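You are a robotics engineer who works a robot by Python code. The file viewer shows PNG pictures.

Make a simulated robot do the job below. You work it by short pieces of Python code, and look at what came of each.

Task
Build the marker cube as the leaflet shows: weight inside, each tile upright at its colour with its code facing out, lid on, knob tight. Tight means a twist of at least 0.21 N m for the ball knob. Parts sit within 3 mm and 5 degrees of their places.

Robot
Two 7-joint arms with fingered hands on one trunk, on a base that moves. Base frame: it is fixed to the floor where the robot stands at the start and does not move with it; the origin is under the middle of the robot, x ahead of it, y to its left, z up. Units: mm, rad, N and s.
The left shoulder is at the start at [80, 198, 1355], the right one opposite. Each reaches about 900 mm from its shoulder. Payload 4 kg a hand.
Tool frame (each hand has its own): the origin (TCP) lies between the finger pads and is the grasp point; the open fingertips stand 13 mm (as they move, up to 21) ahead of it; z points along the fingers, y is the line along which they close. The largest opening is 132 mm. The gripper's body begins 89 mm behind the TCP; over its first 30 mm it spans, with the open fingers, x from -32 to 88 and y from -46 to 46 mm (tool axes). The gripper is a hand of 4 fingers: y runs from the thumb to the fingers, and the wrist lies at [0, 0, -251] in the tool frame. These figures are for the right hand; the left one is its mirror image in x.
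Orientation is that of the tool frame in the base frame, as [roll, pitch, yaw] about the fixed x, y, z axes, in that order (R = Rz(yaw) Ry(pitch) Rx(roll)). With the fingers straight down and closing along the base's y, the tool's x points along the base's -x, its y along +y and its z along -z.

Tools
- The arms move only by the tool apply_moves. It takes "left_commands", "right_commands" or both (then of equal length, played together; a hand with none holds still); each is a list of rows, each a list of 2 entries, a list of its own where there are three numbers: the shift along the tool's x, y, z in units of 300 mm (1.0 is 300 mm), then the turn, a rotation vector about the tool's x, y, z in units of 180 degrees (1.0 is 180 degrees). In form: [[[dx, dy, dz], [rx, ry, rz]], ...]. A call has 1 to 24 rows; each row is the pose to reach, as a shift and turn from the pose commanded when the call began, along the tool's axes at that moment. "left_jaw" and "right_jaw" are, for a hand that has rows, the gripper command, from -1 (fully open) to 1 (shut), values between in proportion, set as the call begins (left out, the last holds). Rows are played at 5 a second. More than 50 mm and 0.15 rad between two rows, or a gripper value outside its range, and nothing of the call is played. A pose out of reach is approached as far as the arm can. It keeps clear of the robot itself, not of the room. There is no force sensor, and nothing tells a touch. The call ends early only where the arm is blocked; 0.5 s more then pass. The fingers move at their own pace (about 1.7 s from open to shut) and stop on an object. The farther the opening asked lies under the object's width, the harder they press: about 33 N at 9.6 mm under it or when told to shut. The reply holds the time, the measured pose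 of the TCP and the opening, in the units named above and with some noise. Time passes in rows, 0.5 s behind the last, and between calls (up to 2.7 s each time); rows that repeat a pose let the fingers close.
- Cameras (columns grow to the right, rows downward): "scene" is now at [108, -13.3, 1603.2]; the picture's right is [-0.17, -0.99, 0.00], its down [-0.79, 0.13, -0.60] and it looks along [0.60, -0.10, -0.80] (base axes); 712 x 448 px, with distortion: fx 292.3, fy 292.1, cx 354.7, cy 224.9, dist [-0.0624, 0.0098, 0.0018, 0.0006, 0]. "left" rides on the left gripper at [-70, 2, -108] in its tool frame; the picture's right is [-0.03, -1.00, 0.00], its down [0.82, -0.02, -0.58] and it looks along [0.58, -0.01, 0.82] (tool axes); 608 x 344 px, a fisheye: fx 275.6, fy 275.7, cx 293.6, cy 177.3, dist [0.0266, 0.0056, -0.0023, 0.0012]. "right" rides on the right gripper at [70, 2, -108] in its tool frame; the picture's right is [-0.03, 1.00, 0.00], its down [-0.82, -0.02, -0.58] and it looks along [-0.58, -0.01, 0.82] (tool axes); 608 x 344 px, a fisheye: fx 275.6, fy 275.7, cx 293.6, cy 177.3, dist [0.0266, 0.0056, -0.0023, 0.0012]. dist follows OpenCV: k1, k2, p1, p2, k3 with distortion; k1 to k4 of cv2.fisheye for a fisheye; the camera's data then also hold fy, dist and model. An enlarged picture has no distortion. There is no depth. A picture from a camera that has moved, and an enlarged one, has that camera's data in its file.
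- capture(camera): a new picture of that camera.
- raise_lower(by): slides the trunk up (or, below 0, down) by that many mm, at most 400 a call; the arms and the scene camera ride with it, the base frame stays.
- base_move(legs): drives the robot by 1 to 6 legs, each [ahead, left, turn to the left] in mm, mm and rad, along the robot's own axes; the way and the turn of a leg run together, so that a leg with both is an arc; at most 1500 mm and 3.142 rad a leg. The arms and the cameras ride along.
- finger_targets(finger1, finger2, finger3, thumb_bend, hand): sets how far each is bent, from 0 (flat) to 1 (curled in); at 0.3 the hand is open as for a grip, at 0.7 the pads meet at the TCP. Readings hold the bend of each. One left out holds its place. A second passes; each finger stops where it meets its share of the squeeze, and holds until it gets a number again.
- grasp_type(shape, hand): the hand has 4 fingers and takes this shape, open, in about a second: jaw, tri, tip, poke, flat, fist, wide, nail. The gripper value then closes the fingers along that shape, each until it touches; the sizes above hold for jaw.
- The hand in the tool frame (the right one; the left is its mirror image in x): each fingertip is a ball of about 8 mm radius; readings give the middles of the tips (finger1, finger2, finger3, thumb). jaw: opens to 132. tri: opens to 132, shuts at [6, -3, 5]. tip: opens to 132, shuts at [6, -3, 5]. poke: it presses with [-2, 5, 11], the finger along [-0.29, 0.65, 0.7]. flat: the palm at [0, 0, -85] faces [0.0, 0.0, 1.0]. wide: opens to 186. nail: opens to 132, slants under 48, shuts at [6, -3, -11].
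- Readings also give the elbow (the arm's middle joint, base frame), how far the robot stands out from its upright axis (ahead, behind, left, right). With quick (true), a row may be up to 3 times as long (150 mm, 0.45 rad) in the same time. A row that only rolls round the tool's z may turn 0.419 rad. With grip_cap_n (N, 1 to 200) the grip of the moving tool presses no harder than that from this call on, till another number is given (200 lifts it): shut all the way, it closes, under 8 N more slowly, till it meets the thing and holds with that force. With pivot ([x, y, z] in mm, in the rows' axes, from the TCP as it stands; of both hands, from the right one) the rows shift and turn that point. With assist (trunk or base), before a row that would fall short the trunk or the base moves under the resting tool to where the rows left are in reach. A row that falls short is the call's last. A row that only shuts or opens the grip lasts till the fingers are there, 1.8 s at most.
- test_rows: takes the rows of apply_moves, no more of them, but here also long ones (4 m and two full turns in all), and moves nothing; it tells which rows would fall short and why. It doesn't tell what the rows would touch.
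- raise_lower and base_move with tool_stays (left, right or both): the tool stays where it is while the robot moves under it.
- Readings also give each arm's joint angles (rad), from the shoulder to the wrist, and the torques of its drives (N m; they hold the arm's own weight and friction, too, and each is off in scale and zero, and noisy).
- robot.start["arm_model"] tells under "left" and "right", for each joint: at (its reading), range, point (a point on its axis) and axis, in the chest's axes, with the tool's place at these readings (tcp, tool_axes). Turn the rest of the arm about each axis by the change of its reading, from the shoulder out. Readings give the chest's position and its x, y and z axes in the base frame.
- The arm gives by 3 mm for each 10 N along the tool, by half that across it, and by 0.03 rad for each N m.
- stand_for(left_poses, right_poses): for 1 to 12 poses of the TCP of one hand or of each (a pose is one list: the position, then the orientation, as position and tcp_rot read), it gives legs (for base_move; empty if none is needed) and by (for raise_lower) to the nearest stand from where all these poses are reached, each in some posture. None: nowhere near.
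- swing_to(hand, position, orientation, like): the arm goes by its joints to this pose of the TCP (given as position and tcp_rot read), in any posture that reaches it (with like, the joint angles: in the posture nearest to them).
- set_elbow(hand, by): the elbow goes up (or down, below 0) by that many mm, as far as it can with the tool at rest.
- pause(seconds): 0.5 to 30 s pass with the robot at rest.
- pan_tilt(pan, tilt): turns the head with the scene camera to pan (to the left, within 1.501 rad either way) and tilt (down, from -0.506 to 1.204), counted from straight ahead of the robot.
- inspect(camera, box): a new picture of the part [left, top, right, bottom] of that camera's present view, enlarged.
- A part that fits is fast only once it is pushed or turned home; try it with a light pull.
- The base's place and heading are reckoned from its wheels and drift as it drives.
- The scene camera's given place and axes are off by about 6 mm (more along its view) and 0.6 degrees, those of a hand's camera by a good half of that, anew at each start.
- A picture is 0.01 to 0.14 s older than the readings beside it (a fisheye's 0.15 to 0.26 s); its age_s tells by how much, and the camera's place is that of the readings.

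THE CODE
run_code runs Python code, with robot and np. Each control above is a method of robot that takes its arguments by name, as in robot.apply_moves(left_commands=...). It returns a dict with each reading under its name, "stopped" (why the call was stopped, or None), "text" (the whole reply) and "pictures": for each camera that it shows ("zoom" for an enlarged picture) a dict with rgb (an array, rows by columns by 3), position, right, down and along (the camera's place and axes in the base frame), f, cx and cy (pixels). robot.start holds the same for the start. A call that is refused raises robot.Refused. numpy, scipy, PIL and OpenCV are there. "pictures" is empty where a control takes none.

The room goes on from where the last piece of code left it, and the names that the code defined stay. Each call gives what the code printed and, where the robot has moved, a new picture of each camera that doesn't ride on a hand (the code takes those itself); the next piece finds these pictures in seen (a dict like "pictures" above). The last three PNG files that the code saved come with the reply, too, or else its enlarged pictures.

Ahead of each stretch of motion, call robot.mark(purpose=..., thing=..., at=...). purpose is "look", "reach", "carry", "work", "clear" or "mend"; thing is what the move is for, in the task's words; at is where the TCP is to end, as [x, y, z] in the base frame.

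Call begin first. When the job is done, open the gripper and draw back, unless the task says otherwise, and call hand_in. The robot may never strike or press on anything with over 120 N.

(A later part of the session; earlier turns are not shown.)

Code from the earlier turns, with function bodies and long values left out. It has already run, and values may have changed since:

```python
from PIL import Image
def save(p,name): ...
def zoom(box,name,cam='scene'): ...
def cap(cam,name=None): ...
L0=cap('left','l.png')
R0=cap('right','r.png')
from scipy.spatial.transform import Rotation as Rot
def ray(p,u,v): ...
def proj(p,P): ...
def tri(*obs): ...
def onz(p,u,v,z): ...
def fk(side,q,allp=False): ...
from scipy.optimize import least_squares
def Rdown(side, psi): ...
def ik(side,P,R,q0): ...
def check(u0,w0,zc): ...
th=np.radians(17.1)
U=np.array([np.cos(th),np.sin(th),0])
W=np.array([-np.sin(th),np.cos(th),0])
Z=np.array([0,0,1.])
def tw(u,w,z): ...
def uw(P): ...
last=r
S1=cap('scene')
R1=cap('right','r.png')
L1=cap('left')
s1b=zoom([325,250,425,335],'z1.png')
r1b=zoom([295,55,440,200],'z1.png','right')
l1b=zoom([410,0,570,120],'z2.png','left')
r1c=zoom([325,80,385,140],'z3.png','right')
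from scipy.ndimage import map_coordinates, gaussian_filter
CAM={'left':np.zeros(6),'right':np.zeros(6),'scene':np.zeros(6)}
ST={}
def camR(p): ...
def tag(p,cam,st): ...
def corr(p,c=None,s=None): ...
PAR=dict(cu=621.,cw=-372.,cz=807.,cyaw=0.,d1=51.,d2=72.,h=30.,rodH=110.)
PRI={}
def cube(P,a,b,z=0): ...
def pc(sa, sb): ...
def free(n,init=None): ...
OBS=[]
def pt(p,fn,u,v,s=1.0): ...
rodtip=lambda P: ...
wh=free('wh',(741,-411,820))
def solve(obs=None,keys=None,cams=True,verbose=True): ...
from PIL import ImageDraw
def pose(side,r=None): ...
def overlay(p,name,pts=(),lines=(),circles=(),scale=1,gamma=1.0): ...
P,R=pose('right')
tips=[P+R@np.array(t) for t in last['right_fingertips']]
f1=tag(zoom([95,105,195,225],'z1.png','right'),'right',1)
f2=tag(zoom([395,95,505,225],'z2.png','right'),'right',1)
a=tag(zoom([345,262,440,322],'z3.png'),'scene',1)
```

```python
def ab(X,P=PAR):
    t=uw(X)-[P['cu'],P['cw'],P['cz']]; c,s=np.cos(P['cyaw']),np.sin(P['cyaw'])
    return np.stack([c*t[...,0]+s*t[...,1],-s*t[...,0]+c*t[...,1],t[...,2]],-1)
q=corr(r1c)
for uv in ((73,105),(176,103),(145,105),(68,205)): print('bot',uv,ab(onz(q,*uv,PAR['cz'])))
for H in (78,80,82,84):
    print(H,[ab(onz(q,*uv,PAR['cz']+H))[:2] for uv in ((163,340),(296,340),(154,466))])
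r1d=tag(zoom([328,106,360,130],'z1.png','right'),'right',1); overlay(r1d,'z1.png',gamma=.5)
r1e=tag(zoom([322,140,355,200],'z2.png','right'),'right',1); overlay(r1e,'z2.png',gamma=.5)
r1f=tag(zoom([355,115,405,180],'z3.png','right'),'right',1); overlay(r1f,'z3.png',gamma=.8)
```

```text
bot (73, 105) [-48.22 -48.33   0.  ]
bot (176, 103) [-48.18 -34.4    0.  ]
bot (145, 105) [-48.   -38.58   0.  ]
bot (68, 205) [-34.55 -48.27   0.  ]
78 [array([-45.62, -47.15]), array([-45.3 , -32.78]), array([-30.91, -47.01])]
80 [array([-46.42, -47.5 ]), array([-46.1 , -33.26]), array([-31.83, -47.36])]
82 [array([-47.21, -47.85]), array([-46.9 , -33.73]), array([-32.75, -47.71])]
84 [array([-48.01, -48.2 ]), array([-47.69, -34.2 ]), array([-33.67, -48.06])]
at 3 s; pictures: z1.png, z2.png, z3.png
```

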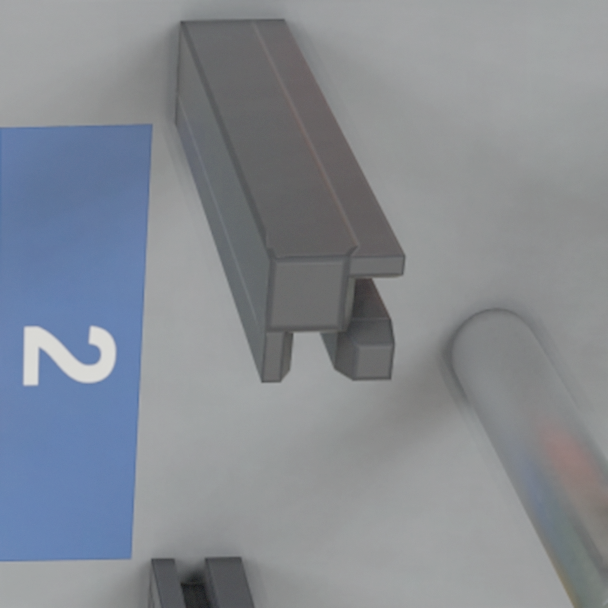

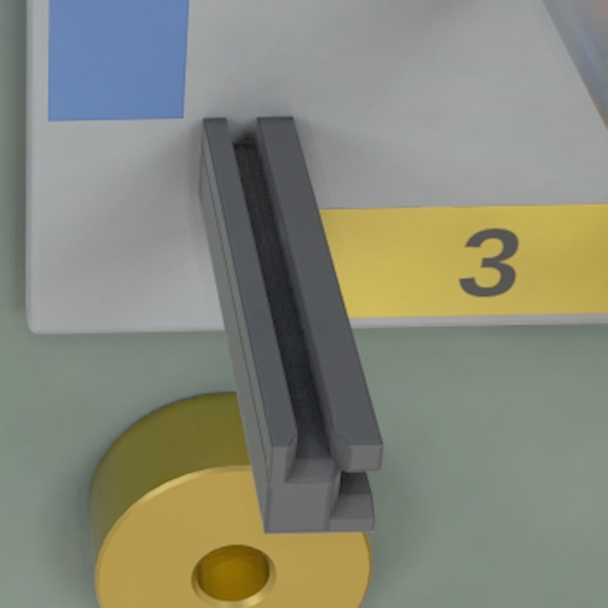

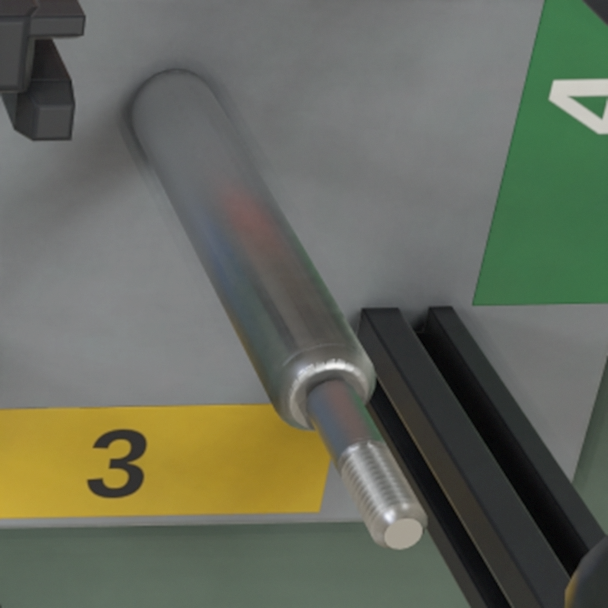

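```python
q=corr(r1e)
for uv in ((204,118),(226,118),(257,117),(293,117),(234,143)): print('bot',uv,ab(onz(q,*uv,PAR['cz'])))
for uv in ((273,446),(287,446),(350,445),(382,444),(264,532),(374,530),(270,484),(332,482)): print('top',uv,ab(onz(q,*uv,PAR['cz']+84.3)))
q=corr(r1f)
for uv in ((362,308),(398,307),(429,307),(452,306)): print('bot',uv,ab(onz(q,*uv,PAR['cz'])))
D=np.linalg.norm(cube(PAR,0,0,111)-q['position']); print('tip face',onz(q,385,533,PAR['cz']+111.3)-onz(q,422,533,PAR['cz']+111.3),'thread',onz(q,368,520,PAR['cz']+108.3)-onz(q,427,515,PAR['cz']+108.3))
print('rod',onz(q,280,395,PAR['cz']+86)-onz(q,376,380,PAR['cz']+86), ab(onz(q,328,388,PAR['cz']+86)))
q=corr(r1e)
print('weight',[uw(onz(q,*uv,817)) for uv in ((95,570),(370,570),(192,577),(276,573),(200,577),(268,573),(234,575),(234,464))])
print('weight bottom',[uw(onz(q,230,393,z)) for z in (795,797,799)])
```

```text
bot (204, 118) [ 34.49 -48.32   0.  ]
bot (226, 118) [ 34.57 -44.87   0.  ]
bot (257, 117) [ 34.5  -40.03   0.  ]
bot (293, 117) [ 34.63 -34.4    0.  ]
bot (234, 143) [ 39.08 -43.37   0.  ]
top (273, 446) [ 34.99 -48.08  84.3 ]
top (287, 446) [ 35.03 -46.32  84.3 ]
top (350, 445) [ 35.06 -38.38  84.3 ]
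top (382, 444) [ 34.99 -34.36  84.3 ]
top (264, 532) [ 48.98 -48.34  84.3 ]
top (374, 530) [ 48.97 -34.09  84.3 ]
top (270, 484) [ 41.08 -48.07  84.3 ]
top (332, 482) [ 40.94 -40.17  84.3 ]
bot (362, 308) [34.43 34.29  0.  ]
bot (398, 307) [34.38 39.88  0.  ]
bot (429, 307) [34.49 44.71  0.  ]
bot (452, 306) [34.39 48.27  0.  ]
tip face [ 1.08 -3.83  0.  ] thread [ 2.33 -5.85  0.  ]
rod [ 4.85 -9.77  0.  ] [-2.81 -1.41 86.  ]
weight [array([ 736.37, -429.83,  817.  ]), array([ 737.5 , -381.96,  817.  ]), array([ 738.37, -412.88,  817.  ]), array([ 737.8 , -398.28,  817.  ]), array([ 738.4 , -411.48,  817.  ]), array([ 737.77, -399.67,  817.  ]), array([ 738.08, -405.57,  817.  ]), array([ 713.64, -406.92,  817.  ])]
weight bottom [array([ 714.83, -405.1 ,  795.  ]), array([ 713.38, -405.4 ,  797.  ]), array([ 711.93, -405.7 ,  799.  ])]
at 3 s; pictures: none, as the robot has not moved
```

```python
for i in range(3):
    r=robot.capture(camera='right'); p=r['pictures']['right']; print([k for k in r if k!='pictures'], p['position'], np.round(p['along'],4).tolist())
def mount(side,p,r):
    P,R=pose(side,r); return R.T@(p['position']-P), R.T@camR(p)
for s,p,r in (('right',R0,robot.start),('right',R1,last),('left',L0,robot.start),('left',L1,last)):
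    t,M=mount(s,p,r); print(s,t,np.round(M.T,4).tolist())
```

```text
['stopped', 'text', 'taken'] [ 590.6 -292.5 1120.2] [0.5529, 0.1576, -0.8182]
['stopped', 'text', 'taken'] [ 590.6 -292.5 1120.2] [0.5529, 0.1576, -0.8182]
['stopped', 'text', 'taken'] [ 590.6 -292.5 1120.2] [0.5529, 0.1576, -0.8182]
right [  71.01    2.61 -108.03] [[-0.0263, 0.9997, 0.001], [-0.8153, -0.0208, -0.5786], [-0.5784, -0.016, 0.8156]]
right [  69.57    2.37 -105.56] [[-0.0278, 0.9996, 0.0019], [-0.8167, -0.0216, -0.5767], [-0.5764, -0.0175, 0.817]]
left [ -68.5     0.39 -109.1 ] [[-0.0265, -0.9996, 0.0004], [0.8171, -0.0219, -0.5761], [0.5759, -0.015, 0.8173]]
left [ -71.01    0.94 -107.67] [[-0.0267, -0.9996, -0.0022], [0.8171, -0.0206, -0.5761], [0.5758, -0.0172, 0.8174]]
at 3 s; pictures: none, as the robot has not moved
```

```python
from scipy.spatial.transform import Slerp
def RD(side,psi_deg): return Rdown(side,th+np.radians(psi_deg))
MR={'right':np.array([[-0.027,0.9996,0.0012],[-0.816,-0.0212,-0.5777],[-0.5774,-0.0166,0.8163]]).T,
    'left':np.array([[-0.027,-0.9996,-0.0012],[0.816,-0.0212,-0.5777],[0.5774,-0.0166,0.8163]]).T}
MT={'right':np.array([70,2,-108.]),'left':np.array([-70,2,-108.])}
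def tcp_from_cam(p):
    R=camR(p)@MR[p['cam']].T; u_,_,v_=np.linalg.svd(R); R=u_@v_
    return np.array(p['position'])-R@MT[p['cam']],R
CMD={}
for s,p in (('right',R1),('left',L1)):
    Pc,_=tcp_from_cam(p); CMD[s]=((Pc+pose(s)[0])/2, Rdown(s,0.3036+(0 if s=='right' else np.pi)))
def psi_of(side,R):
    x=-R[:,0] if side=='right' else R[:,0]
    return np.degrees(np.arctan2(x@W,x@U))
def tilt_of(R): return np.degrees([R[:,2]@U,R[:,2]@W])
def bez(ctrl,n=400):
    from scipy.special import comb
    c=np.array(ctrl,float); k=len(c)-1; t=np.linspace(0,1,n)[:,None]
    return sum(comb(k,i)*t**i*(1-t)**(k-i)*c[i] for i in range(k+1))
def rounded(pts,rad=40):
    # polyline of (u,w,z,psi) with rounded corners
    pts=np.array(pts,float); out=[pts[0][None]]; cur=pts[0]
    rads=rad if np.ndim(rad) else [rad]*len(pts)
    for i in range(1,len(pts)-1):
        a,b,c=pts[i-1],pts[i],pts[i+1]; la=np.linalg.norm((b-a)[:3]); lc=np.linalg.norm((c-b)[:3]); rr=rads[i-1]
        fa=min(rr/max(la,1e-6),.5 if i>1 else 1); fc=min(rr/max(lc,1e-6),.5 if i<len(pts)-2 else 1)
        p0=b+(a-b)*fa; p1=b+(c-b)*fc
        out+= [np.linspace(cur,p0,100),bez([p0,b,p1],100)]; cur=p1
    out.append(np.linspace(cur,pts[-1],100)); return np.vstack(out)
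PSI={'right':psi_of('right',CMD['right'][1]),'left':psi_of('left',CMD['left'][1])%360-360}
def here(side): return np.r_[uw(CMD[side][0]),PSI[side]]
def sample(curve,step=40,rot=8.0,n=None,ease=True):
    d=np.diff(curve,axis=0); c=np.r_[0,np.cumsum(np.maximum(np.linalg.norm(d[:,:3],axis=1)/step,np.abs(d[:,3])/rot))+1e-9*np.arange(1,len(d)+1)]
    L=c[-1]
    if n is None: n=int(np.ceil(L+(1.3 if ease else 0)))
    n=max(n,1); v=np.ones(n)
    if ease and n>=3: v[0]=.55; v[-1]=.35
    if ease and n>=6: v[-2]=.8
    s=np.cumsum(v)/v.sum()*L
    return np.array([np.interp(s,c,curve[:,k]) for k in range(curve.shape[1])]).T
TILT={'right':np.zeros(3),'left':np.zeros(3)}  # extra turn in the tool frame
def torows(side,way):
    P0,R0_=CMD[side]; rows=[]
    for w_ in way:
        P=tw(*w_[:3]); R=RD(side,w_[3])@Rot.from_rotvec(TILT[side]).as_matrix()
        rows.append([list(map(float,R0_.T@(P-P0)/300)),list(map(float,Rot.from_matrix(R0_.T@R).as_rotvec()/np.pi))])
    return rows,(P,R)
def jaw(opening): return float(np.clip(1-2*opening/132,-1,1))
def report(sides=('right','left')):
    for s in sides:
        P,R=pose(s); print(s,'at',uw(P),'psi %.1f'%psi_of(s,R),'tilt',tilt_of(R),'cmd',here(s),'open',last[s+'_gripper_width'],'q',last[s+'_joint angles'],'tq',last[s+'_joint torques'])
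STN=1
def play(right=None,left=None,rj=None,lj=None,**kw):
    global last,STN
    args={};new={}; ways={'right':right,'left':left}
    n=max(len(w_) for w_ in ways.values() if w_ is not None)
    for s,j in (('right',rj),('left',lj)):
        w_=ways[s]
        if w_ is None: continue
        w_=list(w_)+[w_[-1]]*(n-len(w_))
        args[s+'_commands'],c=torows(s,w_); new[s]=(c,w_[-1][3])
        if j is not None: args[s+'_jaw']=j
    r=robot.apply_moves(**args,**kw); last=r; STN+=1
    for s,(c,ps) in new.items(): CMD[s]=c; PSI[s]=ps
    print('t',r['t'],'rows',n,'stopped:',r['stopped']); 
    if r['stopped']: print(r['text'])
    report(new); return r
def test(side,way):
    r=robot.test_rows(**{side+'_commands':torows(side,way)[0]}); print(r['text'])
def zm(cam,box,name=None,gamma=None):
    p=tag(robot.inspect(camera=cam,box=[int(round(b)) for b in box])['pictures']['zoom'],cam,STN)
    if name: overlay(p,name,gamma=gamma or 1)
    return p
def cp(cam,name=None,scale=1):
    p=tag(cap(cam),cam,STN)
    if name: overlay(p,name,scale=scale)
    return p
def zat(cam,pts,margin=8,name=None,gamma=None):
    p=cp(cam); uv=proj(corr(p),pts); lo=uv.min(0)-margin; hi=uv.max(0)+margin; h_,w_=p['rgb'].shape[:2]
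    return zm(cam,[max(lo[0],0),max(lo[1],0),min(hi[0],w_),min(hi[1],h_)],name,gamma)
print(here('right'),here('left'))
way=sample(rounded([here('right'),(738.5,-405.5,975,0),(738.5,-405.5,872,0)],80)); print(way); test('right',way)
robot.mark(purpose='reach',thing='weight',at=list(tw(738.5,-405.5,822)))
r=play(right=way,rj=jaw(64)); print(r['text'])
R2=cp('right','r.png',2)
```

```text
[ 548.   -454.77 1013.23    0.29] [ 561.35 -135.41 1014.87 -179.71]
[[ 566.99 -449.86 1009.42    0.27]
 [ 601.51 -440.93 1002.49    0.21]
 [ 636.04 -432.    995.56    0.16]
 [ 670.52 -423.08  988.41    0.11]
 [ 702.74 -414.75  974.28    0.06]
 [ 726.64 -408.57  948.09    0.02]
 [ 737.35 -405.8   913.73    0.  ]
 [ 738.5  -405.5   884.71    0.  ]
 [ 738.5  -405.5   872.      0.  ]]
every row is in reach
right fingertips at the last pose, as now bent (base frame): [[785.0, -104.0, 868.0], [820.0, -94.0, 868.0], [863.0, -235.0, 868.0], [829.0, -246.0, 868.0]]
t 5.4 rows 9 stopped: None
right at [ 738.27 -402.89  872.8 ] psi 0.4 tilt [-0.    0.09] cmd [ 738.5 -405.5  872.     0. ] open 64.1 q [-0.157, 0.023, 0.829, 0.904, 2.375, 2.183, 0.962] tq [-0.29, 11.79, 11.81, 8.37, -0.2, 0.12, 0.13]
t: 5.4
left_position: [575.6, 36.4, 1015.0]
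left_tcp_rot: [-3.141, 0.001, -2.838]
left_gripper_width: 132.1
left_shape: jaw
left_bend: [0.3, 0.3, 0.3, 0.3]
left_fingertips: [[-17.4, 74.0, 5.5], [17.7, 74.3, 5.1], [17.8, -73.7, 5.3], [-17.5, -74.1, 5.1]]
left_joint angles: [-0.19, -0.962, 1.66, 1.365, 1.848, 2.861, -2.674]
left_joint torques: [0.29, 3.56, 11.07, 5.79, -0.07, -0.03, -0.07]
left_elbow: [289.1, 4.4, 1153.0]
right_position: [824.1, -168.0, 872.8]
right_tcp_rot: [3.14, 0.0, -2.837]
right_gripper_width: 64.1
right_shape: jaw
right_bend: [0.51, 0.51, 0.51, 0.5]
right_fingertips: [[18.2, 39.3, 5.9], [-18.0, 40.0, 5.3], [-17.9, -39.9, 4.9], [18.7, -40.3, 5.2]]
right_joint angles: [-0.157, 0.023, 0.829, 0.904, 2.375, 2.183, 0.962]
right_joint torques: [-0.29, 11.79, 11.81, 8.37, -0.2, 0.12, 0.13]
right_elbow: [548.3, -305.8, 1104.2]
right joints allow a turn about the tool's z of: [2.094, -4.189]
trunk travel left (down, up): [-764.0, 76.0]
robot x, y, heading: [275.3, -209.5, 0.304]
stands out: [596.0, 275.0, 286.0, 275.0]
chest position: [277.1, -208.6, 1354.0]
chest axes: [[0.9544, 0.2986, -0.0017], [-0.2986, 0.9544, -0.0001], [0.0016, 0.0006, 1.0]]
head pan, tilt: [-0.169, 0.922]
at 5 s; pictures: scene, r.png
```

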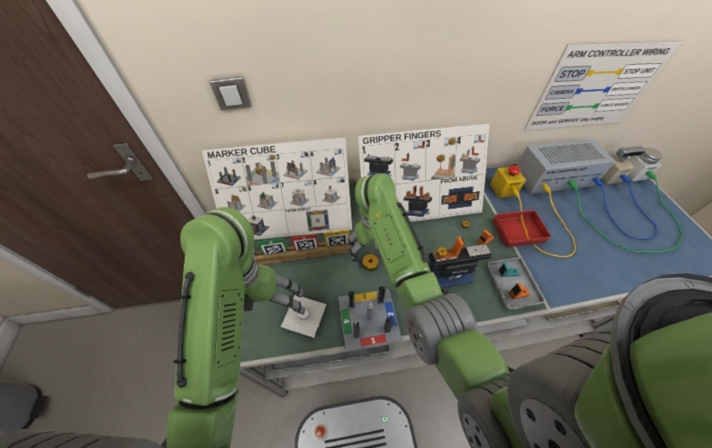

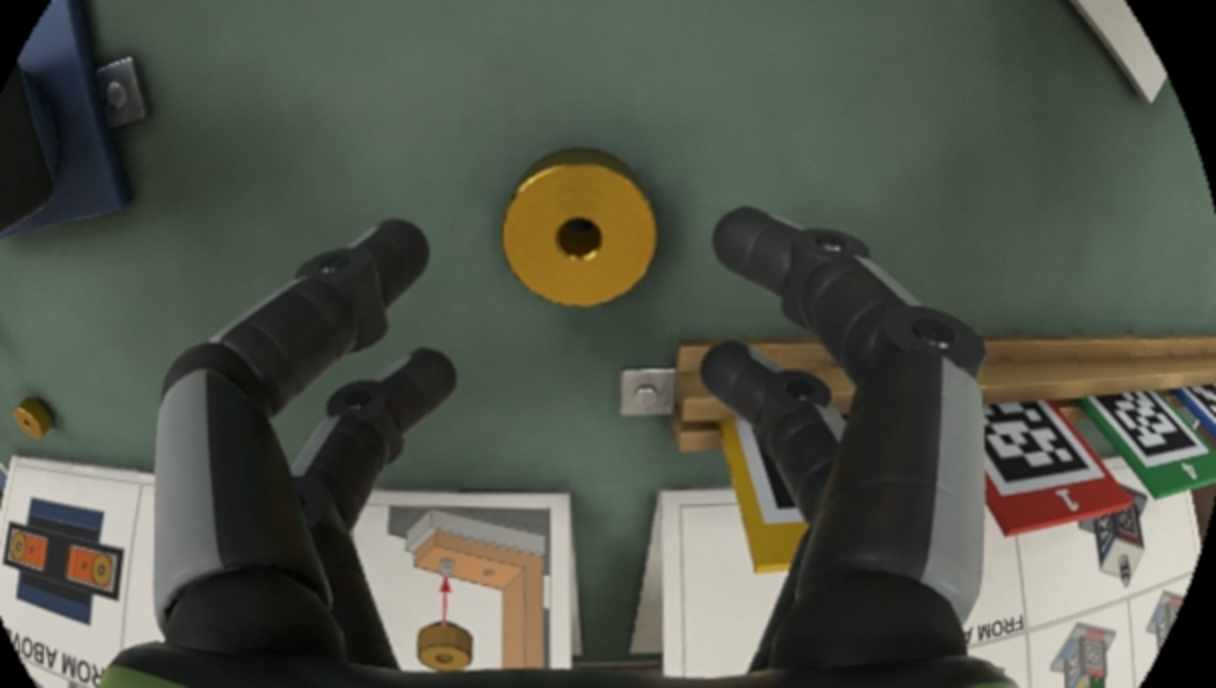

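```python
s2b=zm('scene',[325,270,425,355],'z1.png')
l2=cp('left','l.png',2)
print(s2b['position'],s2b['along'],s1b['position'],s1b['along'])
print(uw(tcp_from_cam(R2)[0]))
```

```text
[ 382.5 -188.1 1603.4] [ 0.6   0.08 -0.8 ] [ 382.8 -189.5 1603.1] [ 0.6   0.08 -0.8 ]
[ 738.19 -402.27  870.36]
at 5 s; pictures: z1.png, l.png
```

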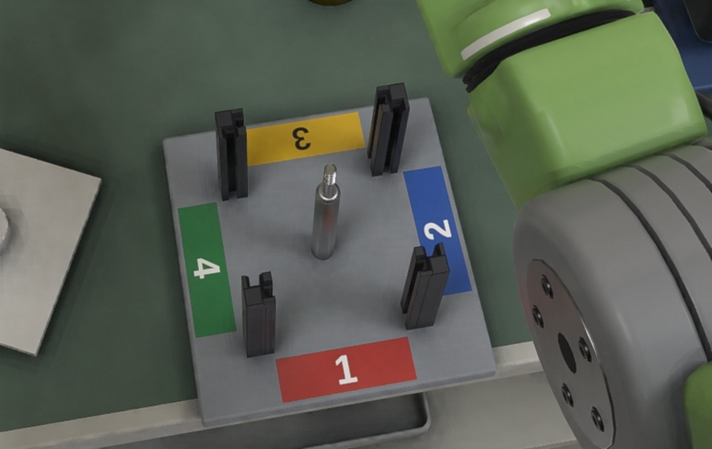

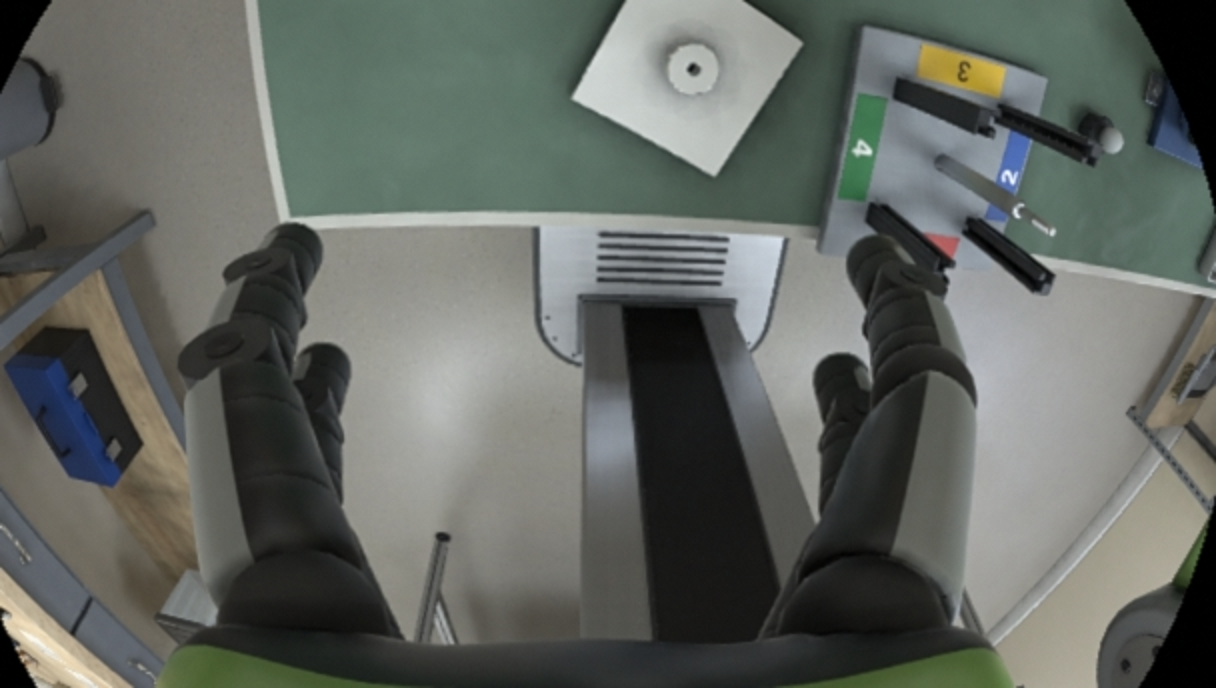

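```python
t1=zm('right',[175,95,245,225],'z1.png',.6); t2=zm('right',[340,90,410,220],'z2.png',.6); w2=zm('right',[240,65,340,165],'z3.png')
for p in (t1,t2,w2): print(p['f'],p['cx'],p['cy'])
```

```text
1188.4 689.1 387.5
1187.4 -71.7 411.4
1557.9 326.1 677.2
at 5 s; pictures: z1.png, z2.png, z3.png
```

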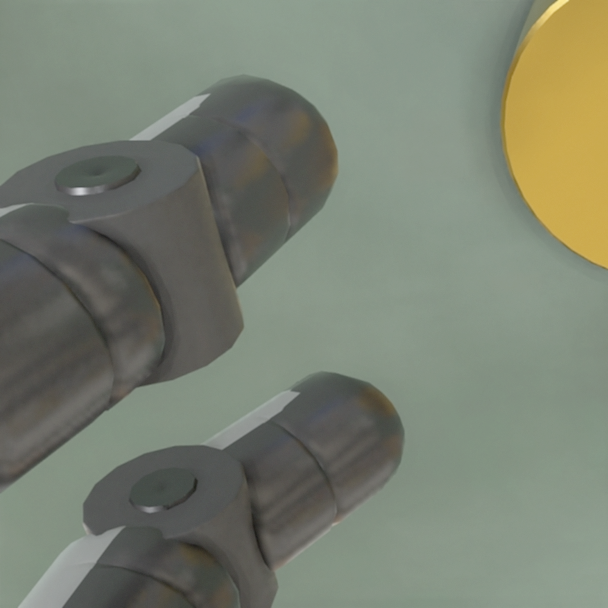

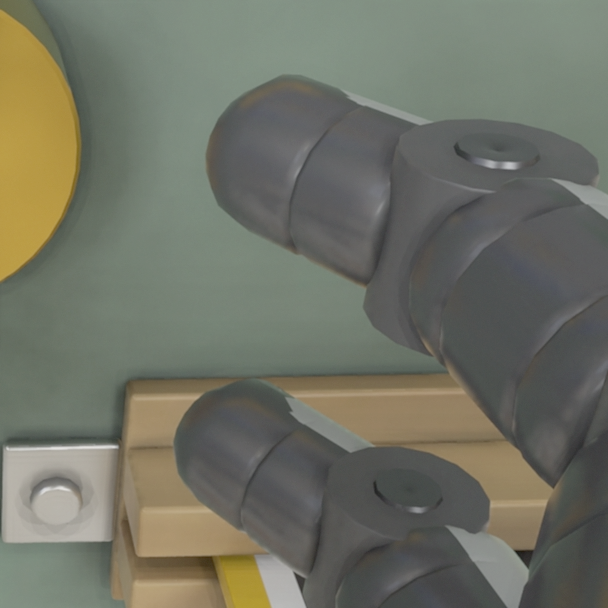

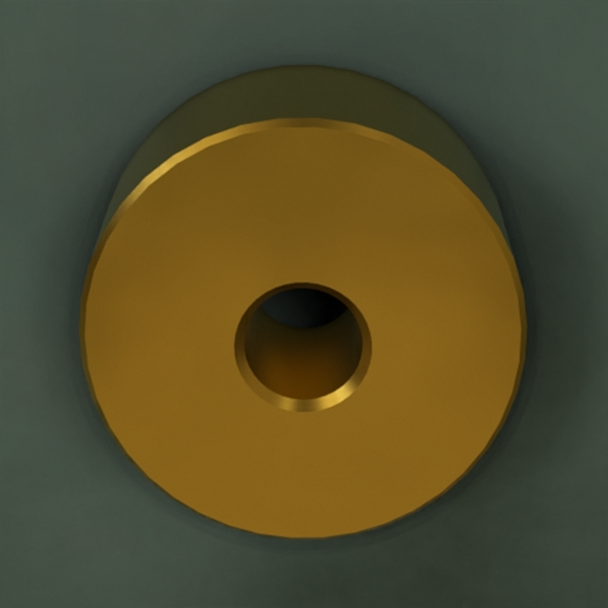

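```python
def toolpic(p):
    q=dict(p); M=MR[p['cam']]; q.update(position=MT[p['cam']].copy(),right=M[:,0],down=M[:,1],along=M[:,2],st='tool'); return q
def cube(P,a,b,z=0,ep=None):
    ep=EP if ep is None else ep
    y=P['cyaw%d'%ep]; c,s=np.cos(y),np.sin(y)
    return tw(P['cu%d'%ep]+c*a-s*b,P['cw%d'%ep]+s*a+c*b,P['cz']+z)
def ab(X,ep=None):
    ep=EP if ep is None else ep; P=PAR
    t=uw(X)-[P['cu%d'%ep],P['cw%d'%ep],P['cz']]; c,s=np.cos(P['cyaw%d'%ep]),np.sin(P['cyaw%d'%ep])
    return np.stack([c*t[...,0]+s*t[...,1],-s*t[...,0]+c*t[...,1],t[...,2]],-1)
def pc(sa,sb,sz=0,ep=None):
    ep=EP if ep is None else ep
    def f(P):
        g=lambda t:((-1 if t[0]=='-' else 1)*P[t.lstrip('-')]) if isinstance(t,str) else t
        return cube(P,g(sa),g(sb),g(sz),ep)
    return f
for k in ('cu','cw','cyaw'): PAR[k+'1']=PAR.pop(k)
EP=1
def newep(u=None,w=None,yaw=None):
    global EP
    for k,v in (('cu',u),('cw',w),('cyaw',yaw)): PAR[k+str(EP+1)]=PAR[k+str(EP)] if v is None else v
    EP+=1
PATCH={'r':[('-d2','-h'),('-d2','h'),('-d1','h'),('-d1','-h')],'y':[('d2','-h'),('d2','h'),('d1','h'),('d1','-h')],
       'b':[('-h','-d2'),('h','-d2'),('h','-d1'),('-h','-d1')],'g':[('-h','d2'),('h','d2'),('h','d1'),('-h','d1')]}
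def chan(rgb,c):
    R_,G_,B_=[rgb[...,i].astype(float) for i in range(3)]
    return {'r':R_-G_,'y':(R_+G_)/2-B_,'b':B_-R_,'g':G_-R_,'l':(R_+G_+B_)/3}[c]
def edge(p,P0,P1,inside,c,rng=10,n=14,minstep=18,lo=.08,hi=.92,greymin=60):
    q=corr(p); a,b=proj(q,[P0,P1]); ins=proj(q,inside)[0]
    if np.linalg.norm(b-a)<8: return np.zeros((0,2))
    t=(b-a)/np.linalg.norm(b-a); nr=np.array([-t[1],t[0]]); nr*=np.sign(nr@(ins-a))
    I=gaussian_filter(chan(p['rgb'],c),.8); Lm=gaussian_filter(chan(p['rgb'],'l'),.8); H,W_=I.shape; out=[]
    ss=np.arange(-rng-4,rng+4.01,.25)
    for f in np.linspace(lo,hi,n):
        m=a+(b-a)*f; xy=m+ss[:,None]*nr
        if xy.min()<1 or xy[:,0].max()>W_-2 or xy[:,1].max()>H-2: continue
        v=np.mean([map_coordinates(I,(xy+o*t)[:,::-1].T,order=1,mode='nearest') for o in (-1.5,0,1.5)],0); l=map_coordinates(Lm,xy[:,::-1].T,order=1)
        g=v[16:]-v[:-16]; i=np.argmax(g[8:-8])+16
        vo,vi=v[i-14:i-9].mean(),v[i+10:i+15].mean()
        if vi-vo<minstep or l[i-14:i-9].min()<greymin or i<=17 or i>=len(v)-18: continue
        seg=v[i-10:i+11]; fr=np.clip((seg-vo)/(vi-vo),0,1); s0=ss[i+10]+.125-.25*fr.sum()
        out.append(m+s0*nr)
    out=np.array(out).reshape(-1,2)
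    if len(out)>=4:
        e=(out-a)@nr; x=(out-a)@t; best=None
        for i in range(len(out)):
            for j in range(i+1,len(out)):
                k=(e[j]-e[i])/(x[j]-x[i]); ok=np.abs(e-e[i]-k*(x-x[i]))<.7
                if abs(k)<.12 and (best is None or ok.sum()>best.sum()): best=ok
        if best is None or best.sum()<4: return np.zeros((0,2))
        return out[best]
    return np.zeros((0,2))
def patches(p,rng=10,cols='rybg',name=None,sg=1.5,greymin=60):
    new=[]
    for c in cols:
        fs=[pc(*k) for k in PATCH[c]]; Ps=[f(PAR) for f in fs]; mid=np.mean(Ps,0)
        for i in range(4):
            j=(i+1)%4; e=edge(p,Ps[i],Ps[j],mid,c,rng,n=14 if i%2==0 else 7,lo=.06 if i%2==0 else .15,hi=.94 if i%2==0 else .85,greymin=greymin)
            if len(e): new.append(('ln',p,(fs[i],fs[j]),e,sg))
    if name: showobs(p,new,name)
    return new
def showobs(p,obs,name):
    im=Image.fromarray(p['rgb']); d=ImageDraw.Draw(im)
    for o in obs:
        for u,v in np.atleast_2d(o[3]): d.ellipse([u-1.5,v-1.5,u+1.5,v+1.5],outline=(255,0,255))
    im.save(name)
import inspect as _i
STP=np.array([.8,.8,.8,1.2,1.2,1.2])
def solve(obs=None,keys=None,cams=True,verbose=True,show=None):
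    obs=OBS if obs is None else obs
    keys=list(PAR) if keys is None else keys
    sts=sorted({(o[1]['cam'],o[1]['st']) for o in obs},key=str); cs=sorted({s[0] for s in sts}) if cams else []
    x0=np.r_[[PAR[k] for k in keys],np.ravel([CAM[c] for c in cs]),np.ravel([ST.get(s,np.zeros(6)) for s in sts])]
    P0=dict(PAR)
    def un(x):
        P=dict(PAR); P.update(zip(keys,x)); i=len(keys); C=dict(CAM)
        for c in cs: C[c]=x[i:i+6]; i+=6
        S={}
        for s in sts: S[s]=x[i:i+6]; i+=6
        return P,C,S
    qc={}
    def f(x,split=False):
        P,C,S=un(x); res=[]
        for kind,p,fn,m,sg in obs:
            c_,s_=C[p['cam']],S[(p['cam'],p['st'])]; key=(c_.tobytes(),s_.tobytes())
            e=qc.setdefault(id(p),{})
            if key not in e:
                if len(e)>40: e.clear()
                e[key]=corr(p,c_,s_)
            q=e[key]
            if kind=='pt': res.append((proj(q,fn(P))[0]-m)/sg)
            elif kind=='ln':
                a,b=proj(q,[fn[0](P),fn[1](P)]); t=(b-a)/np.linalg.norm(b-a)
                res.append(((m-a)@np.array([-t[1],t[0]]))/sg)
            elif kind=='circ':
                Cc,rad=fn(P); d=np.c_[(m[:,0]-q['cx'])/q['f'],(m[:,1]-q['cy'])/q['f'],np.ones(len(m))]@np.array([q['right'],q['down'],q['along']])
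                k=(Cc[2]-q['position'][2])/d[:,2]; X=q['position']+d*k[:,None]
                res.append((np.linalg.norm((X-Cc)[:,:2],axis=1)-rad)*q['f']/k/sg)
        if split: return res
        for c in cs: res.append(C[c]/(np.array([4,4,6,7,7,7.]) if c=='scene' else np.array([2,2,3,4,4,4.])))
        for s in sts: res.append(S[s]/(np.array([.3,.3,.3,.8,.8,.8]) if s[1]=='tool' else STP))
        res.append(np.array([(P[k]-P0[k])/100 for k in keys]))
        res.append(np.array([(P[k]-PRI[k][0])/PRI[k][1] for k in keys if k in PRI]))
        return np.concatenate(res)
    s=least_squares(f,x0,loss='soft_l1',f_scale=2.5,x_scale='jac',max_nfev=25,ftol=1e-5)
    P,C,S=un(s.x); PAR.update(P); CAM.update(C); ST.update(S)
    sd=np.sqrt(np.diag(np.linalg.pinv(s.jac.T@s.jac)))
    if verbose:
        print(', '.join(f"{k}={PAR[k]:.{4 if 'yaw' in k else 2}f}({sd[i]:.{4 if 'yaw' in k else 2}f})" for i,k in enumerate(keys) if show is None or k in show))
        i=len(keys)
        for c in cs: print(c,CAM[c],'+-',sd[i:i+6]); i+=6
        rs=f(s.x,True)
        for st in sts:
            rr=np.concatenate([r for r,o in zip(rs,obs) if (o[1]['cam'],o[1]['st'])==st]); print(st,'rms %.2f max %.2f'%(np.sqrt(np.mean(rr**2)),np.abs(rr).max()),ST[st])
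OBS=[]
for p in (r1b,s1b,l1b): OBS+=patches(p,6)
rt=pc(0,0,'rodH'); pt(r1f,rt,403,533,3); pt(s1b,rt,303,179,1.5); pt(l1b,rt,335,499,1.5)
PAR.update(po=48.3,pi=34.4,postH=84.3,wR=24.,wH=21.)
pt(r1c,pc('-po','-po'),73,105,2); pt(r1c,pc('-po','-pi'),176,103,2); pt(r1c,pc('-po','-pi','postH'),296,340,2); pt(r1c,pc('-pi','-po','postH'),154,466,2)
pt(r1e,pc('pi','-po'),204,118,2); pt(r1e,pc('pi','-pi'),293,117,2); pt(r1e,pc('po','-po','postH'),264,532,2); pt(r1e,pc('po','-pi','postH'),374,530,2)
pt(s1b,wh,329,56); pt(l1b,wh,376,259); pt(r1e,wh,234,576,2); pt(w2,wh,303,346,1.5)
wc=lambda P:(wh(P)-Z*1.0,P['wR'])
OBS.append(('circ',w2,wc,np.array([(80,335),(527,335),(303,539),(303,117.)]),1.5)); OBS.append(('circ',r1e,wc,np.array([(95,570),(370,570),(234,464.)]),2))
OBS.append(('circ',w2,lambda P:(wh(P)-Z*P['wH'],P['wR']),np.array([(303,65.)]),1.5))
tt1,tt2=toolpic(t1),toolpic(t2); PAR['tipz']=5.; PRI['tipz']=(5,1.)
for p,x,y,u,v in ((tt1,18,-40,254,157),(tt1,-18,-40,336,438),(tt2,18,40,291,157),(tt2,-18,40,242,446)): pt(p,(lambda P,x=x,y=y:np.array([x,y,P['tipz']])),u,v,3)
newep(578,-368,0)
l2b=zm('left',[400,5,530,150])
print(uw(onz(corr(s2b),344,370,807)),uw(onz(corr(s2b),303,138,807)))
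tmp=len(OBS)
for a,b,u,v in (('-d1','h',277,359),('-d1','-h',409,336),('-d2','-h',416,379),('-d2','h',282,402),('h','d2',178,208),('d2','-h',360,112)): pt(s2b,pc(a,b),u,v,1.5)
solve(OBS[tmp:],['cu2','cw2','cyaw2'],False); del OBS[tmp:]
OBS+=patches(s2b,6,name='z1.png')+patches(l2b,8,name='z2.png')
import time; t0=time.time(); solve(); print(time.time()-t0)
```

```text
[ 507.07 -367.74  807.  ] [ 631.88 -369.59  807.  ]
cu2=569.38(1.36), cw2=-368.98(1.34), cyaw2=-0.0011(0.0049)
('scene', 2) rms 0.52 max 0.76 [ 0.    0.   -0.06  0.02  0.05  0.  ]
cz=809.93(1.97), d1=51.07(0.25), d2=72.02(0.35), h=33.99(0.17), rodH=110.57(0.76), wh_u=738.42(1.16), wh_w=-401.98(0.73), wh_z=820.07(1.92), cu1=619.42(0.81), cw1=-362.37(0.71), cyaw1=-0.0007(0.0024), po=47.83(0.24), pi=34.05(0.20), postH=84.30(0.61), wR=24.01(0.24), wH=20.70(0.89), tipz=4.97(0.89), cu2=569.04(1.23), cw2=-364.65(1.19), cyaw2=0.0029(0.0028)
left [-0.15 -0.07 -1.71 -0.73  0.13 -0.52] +- [1.43 1.29 1.38 2.21 2.36 2.4 ]
right [ 2.89  1.34  2.39 -1.81  1.58  2.19] +- [0.46 0.65 0.89 2.01 2.07 2.07]
scene [ -3.51   2.66   2.22 -10.92  -6.93   0.62] +- [2.73 2.59 2.85 3.04 3.16 2.74]
('left', 1) rms 0.18 max 0.75 [-0.3   0.13 -0.07  0.05  0.03 -0.14]
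('left', 2) rms 0.13 max 0.58 [ 0.36 -0.08  0.16 -0.05  0.04  0.18]
('right', 'tool') rms 0.95 max 1.93 [-0.04  0.08  0.   -0.11 -0.05  0.09]
('right', 1) rms 0.17 max 0.89 [ 0.04  0.35  0.41  0.22 -0.21  0.2 ]
('right', 2) rms 0.71 max 1.50 [-0.03 -0.53 -0.41 -0.23  0.15 -0.07]
('scene', 1) rms 0.09 max 0.56 [ 0.29  0.05 -0.03  0.   -0.32  0.04]
('scene', 2) rms 0.07 max 0.39 [-0.36  0.08 -0.07  0.12  0.63  0.06]
6.6134772300720215
at 5 s; pictures: z1.png, z2.png
```

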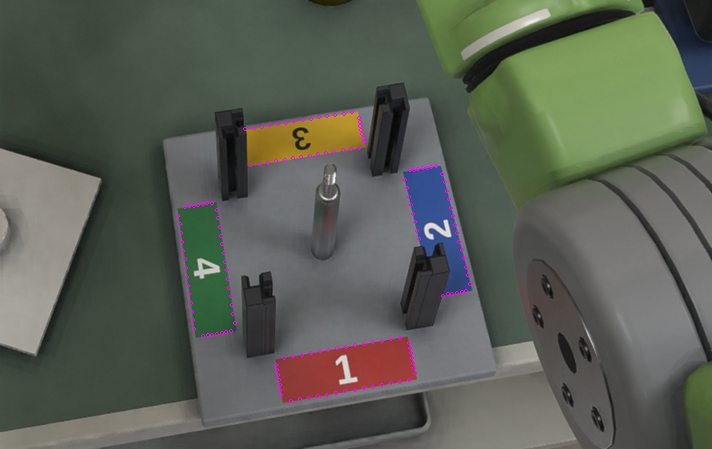

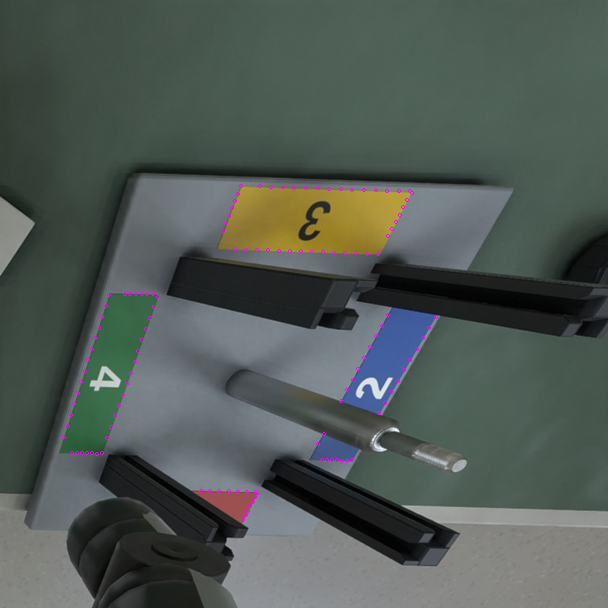

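```python
def tcp_now(p):
    # TCP in the fitted frame, from a hand picture and its station fit
    P,R=tcp_from_cam(p); s=ST.get((p['cam'],p['st']),np.zeros(6))
    return P+s[:3],Rot.from_rotvec(s[3:]/1000).as_matrix()@R
d=uw(wh(PAR))-[0,0,2.3]-uw(tcp_now(w2)[0]); print(d)
tgt=here('right')+np.r_[d,0]
test('right',[(650,-380,985,0),(569,-365,960,0),(569,-365,842,0),(527,-365,985,90),(527,-365,900,90),(611,-365,985,-90)])
robot.mark(purpose='reach',thing='weight',at=list(tw(*tgt[:3])))
play(right=sample(np.linspace(here('right'),tgt,50),step=28))
play(right=[here('right')],rj=1.0)
print(last['right_fingertips'])
R3=cp('right','r.png',2)
```

```text
[  0.42   0.79 -52.18]
every row is in reach
right fingertips at the last pose, as now bent (base frame): [[723.0, -140.0, 980.0], [734.0, -174.0, 980.0], [658.0, -198.0, 980.0], [647.0, -163.0, 981.0]]
t 6.5 rows 4 stopped: None
right at [ 737.81 -404.74  818.6 ] psi 0.4 tilt [-0.23  0.09] cmd [ 738.92 -404.71  819.82    0.  ] open 64.1 q [-0.152, 0.075, 0.675, 0.881, 2.478, 2.002, 1.061] tq [0.19, 12.6, 11.52, 8.24, -0.06, -0.02, 0.17]
t 8.6 rows 1 stopped: None
right at [ 737.93 -404.67  818.4 ] psi 0.4 tilt [-0.12  0.09] cmd [ 738.92 -404.71  819.82    0.  ] open 27.4 q [-0.154, 0.073, 0.677, 0.885, 2.48, 2.0, 1.061] tq [0.3, 13.09, 12.0, 8.83, -0.1, -0.02, 0.15]
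[[18.6, 21.7, 4.8], [-17.7, 21.3, 4.5], [-18.6, -19.9, 5.0], [20.1, -19.5, 4.7]]
at 9 s; pictures: scene, r.png
```

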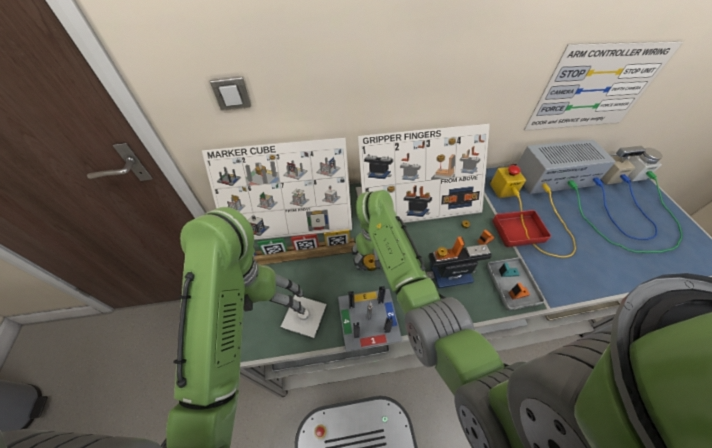

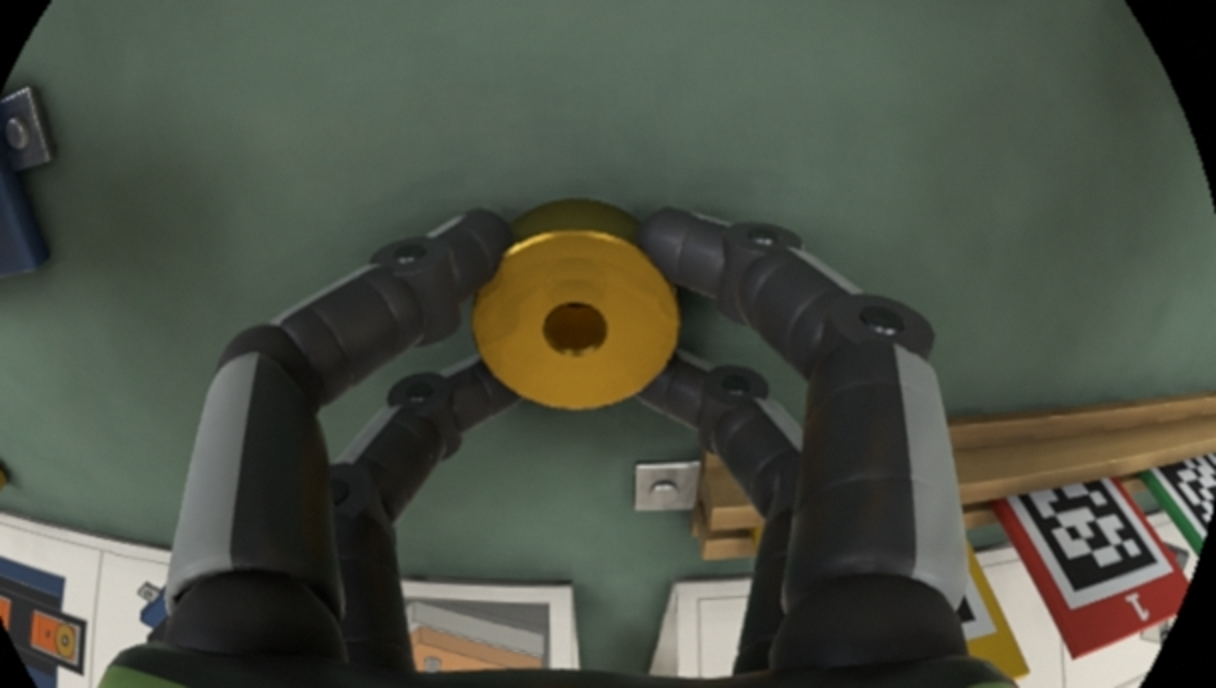

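```python
w3=zm('right',[228,90,348,210],'z1.png')
way=sample(rounded([here('right'),here('right')*[1,1,0,1]+[0,0,968,0],(569.5,-367.2,968,0),(569.5,-367.2,952,0)],[70,30]),step=38); print(way)
robot.mark(purpose='carry',thing='weight',at=list(tw(569.5,-367,842)))
play(right=way)
R4=cp('right','r.png',2)
w4=zm('right',[228,90,348,210],'z2.png')
```

```text
[[ 738.92 -404.71  839.      0.  ]
 [ 738.92 -404.71  873.86    0.  ]
 [ 738.48 -404.61  908.72    0.  ]
 [ 728.65 -402.44  941.75    0.  ]
 [ 702.4  -396.63  962.93    0.  ]
 [ 668.91 -389.21  968.      0.  ]
 [ 634.86 -381.67  968.      0.  ]
 [ 600.82 -374.13  968.      0.  ]
 [ 574.55 -368.32  962.53    0.  ]
 [ 569.5  -367.2   952.      0.  ]]
t 11.1 rows 10 stopped: None
right at [ 570.99 -365.76  954.4 ] psi 0.4 tilt [-0.    0.09] cmd [ 569.5 -367.2  952.     0. ] open 27.5 q [-0.363, -0.707, 1.316, 1.398, 2.011, 2.679, 0.803] tq [0.66, 5.97, 11.71, 8.41, -0.15, 0.1, 0.06]
at 11 s; pictures: scene, z1.png, r.png, z2.png
```

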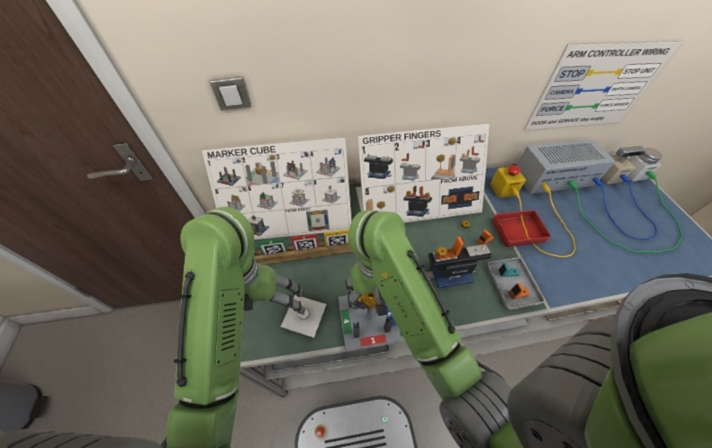

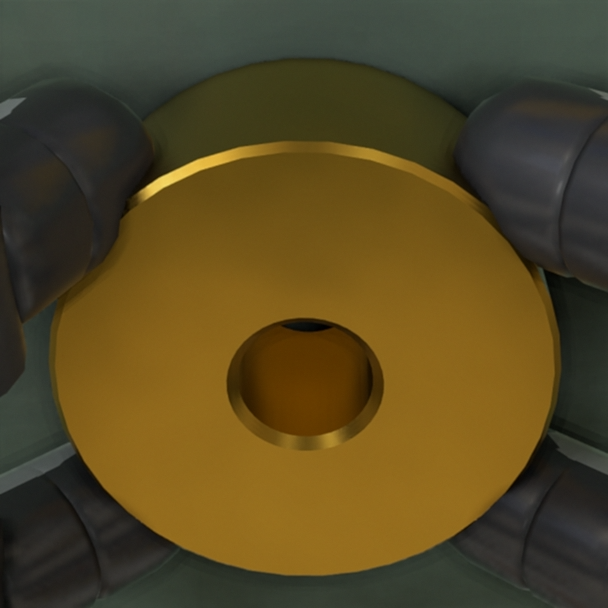

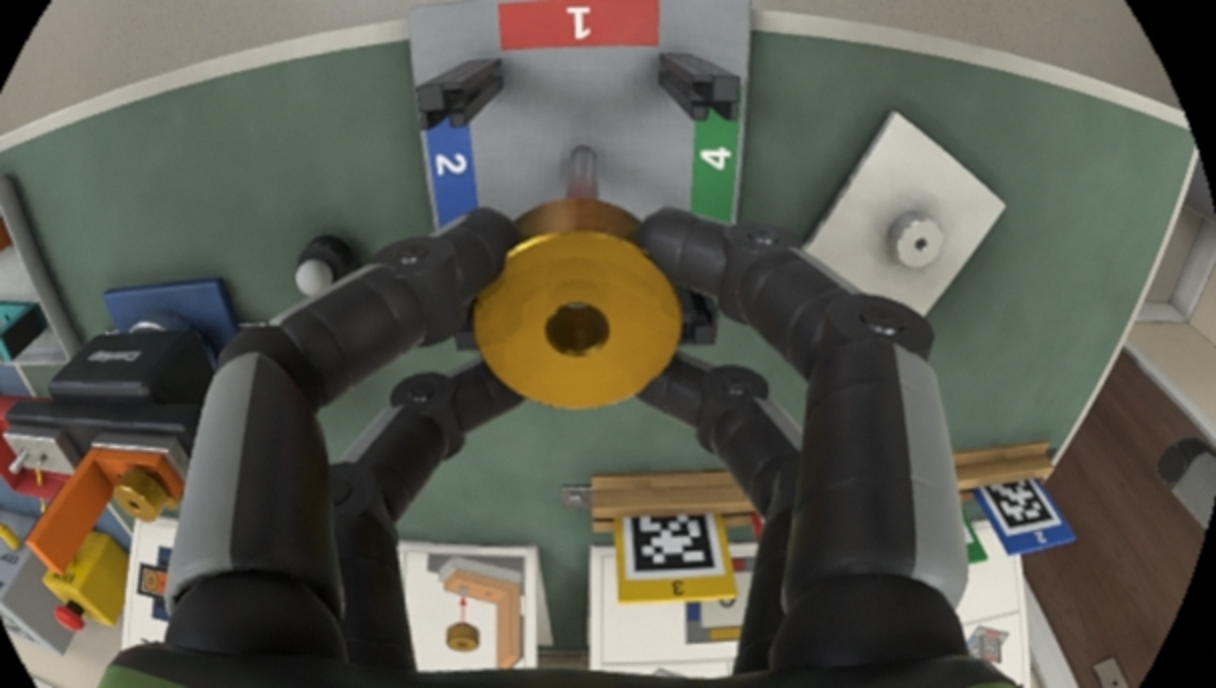

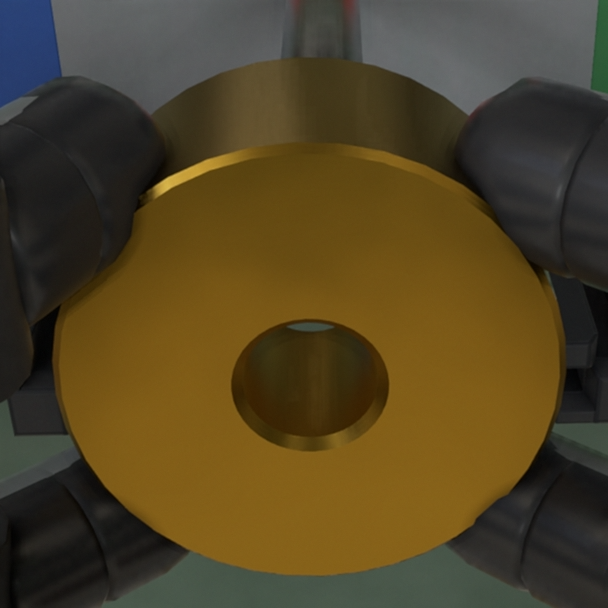

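```python
r4b=zm('right',[200,0,380,120]); l4b=zm('left',[410,20,560,150],'z2.png')
o=patches(r4b,10,name='z1.png'); o2=patches(l4b,8)
OBS+=o+o2
wh2=free('wh2',(570,-365,955)); 
OBS.append(('circ',w4,lambda P:(wh2(P)-Z*1.0,P['wR']),np.array([(54,365),(566,365),(310,575),(310,143.)]),1.5)); pt(w4,wh2,310,384,1.5)
OBS.append(('circ',w4,lambda P:(wh2(P)-Z*P['wH'],P['wR']),np.array([(310,57.)]),1.5))
solve()
print('weight rel. cube',ab(wh2(PAR)),'tcp rel',ab(tcp_now(w4)[0]))
overlay(l4b,'z2.png',pts=[wh2(PAR),cube(PAR,0,0,PAR['rodH'])],lines=[[wh2(PAR)+[24*np.cos(t),24*np.sin(t),dz] for t in np.linspace(0,6.29,40)] for dz in (-1,-PAR['wH'])])
```

```text
cz=810.94(1.76), d1=50.99(0.24), d2=71.91(0.33), h=33.93(0.16), rodH=110.35(0.72), wh_u=738.32(1.12), wh_w=-401.93(0.71), wh_z=820.91(1.73), cu1=619.45(0.79), cw1=-362.37(0.68), cyaw1=-0.0008(0.0024), po=47.76(0.24), pi=34.00(0.19), postH=84.09(0.57), wR=23.90(0.22), wH=21.29(0.53), tipz=5.03(0.89), cu2=569.66(0.83), cw2=-364.43(0.77), cyaw2=0.0033(0.0024), wh2_u=570.32(0.99), wh2_w=-365.14(0.74), wh2_z=956.36(1.71)
left [ 0.19 -0.03 -2.5  -1.19  0.07 -0.82] +- [1.29 1.18 1.29 2.02 2.13 2.2 ]
right [ 2.91  1.29  2.44 -1.89  1.5   2.49] +- [0.45 0.65 0.89 1.9  1.95 2.01]
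scene [ -3.54   2.44   2.85 -10.65  -7.07   0.53] +- [2.7  2.58 2.76 3.02 3.14 2.65]
('left', 1) rms 0.18 max 0.76 [-0.51 -0.   -0.16 -0.01  0.13 -0.3 ]
('left', 2) rms 0.13 max 0.56 [ 0.45  0.08  0.07  0.07 -0.06  0.24]
('left', 5) rms 0.09 max 0.58 [ 0.16 -0.07  0.22 -0.07  0.04  0.12]
('right', 'tool') rms 0.94 max 1.92 [-0.05  0.07 -0.   -0.1  -0.06  0.08]
('right', 1) rms 0.16 max 0.85 [ 0.19  0.49  0.87  0.38 -0.38  0.29]
('right', 2) rms 0.79 max 1.76 [ 0.1  -0.47 -0.16 -0.23  0.16 -0.07]
('right', 5) rms 0.31 max 2.33 [-0.33 -0.15 -0.72 -0.12  0.18 -0.13]
('scene', 1) rms 0.09 max 0.57 [ 0.21 -0.02 -0.03 -0.09 -0.19 -0.07]
('scene', 2) rms 0.07 max 0.41 [-0.27  0.14 -0.07  0.22  0.48  0.17]
weight rel. cube [  0.66  -0.71 145.43] tcp rel [  0.55  -1.62 143.15]
at 11 s; pictures: z1.png, z2.png
```

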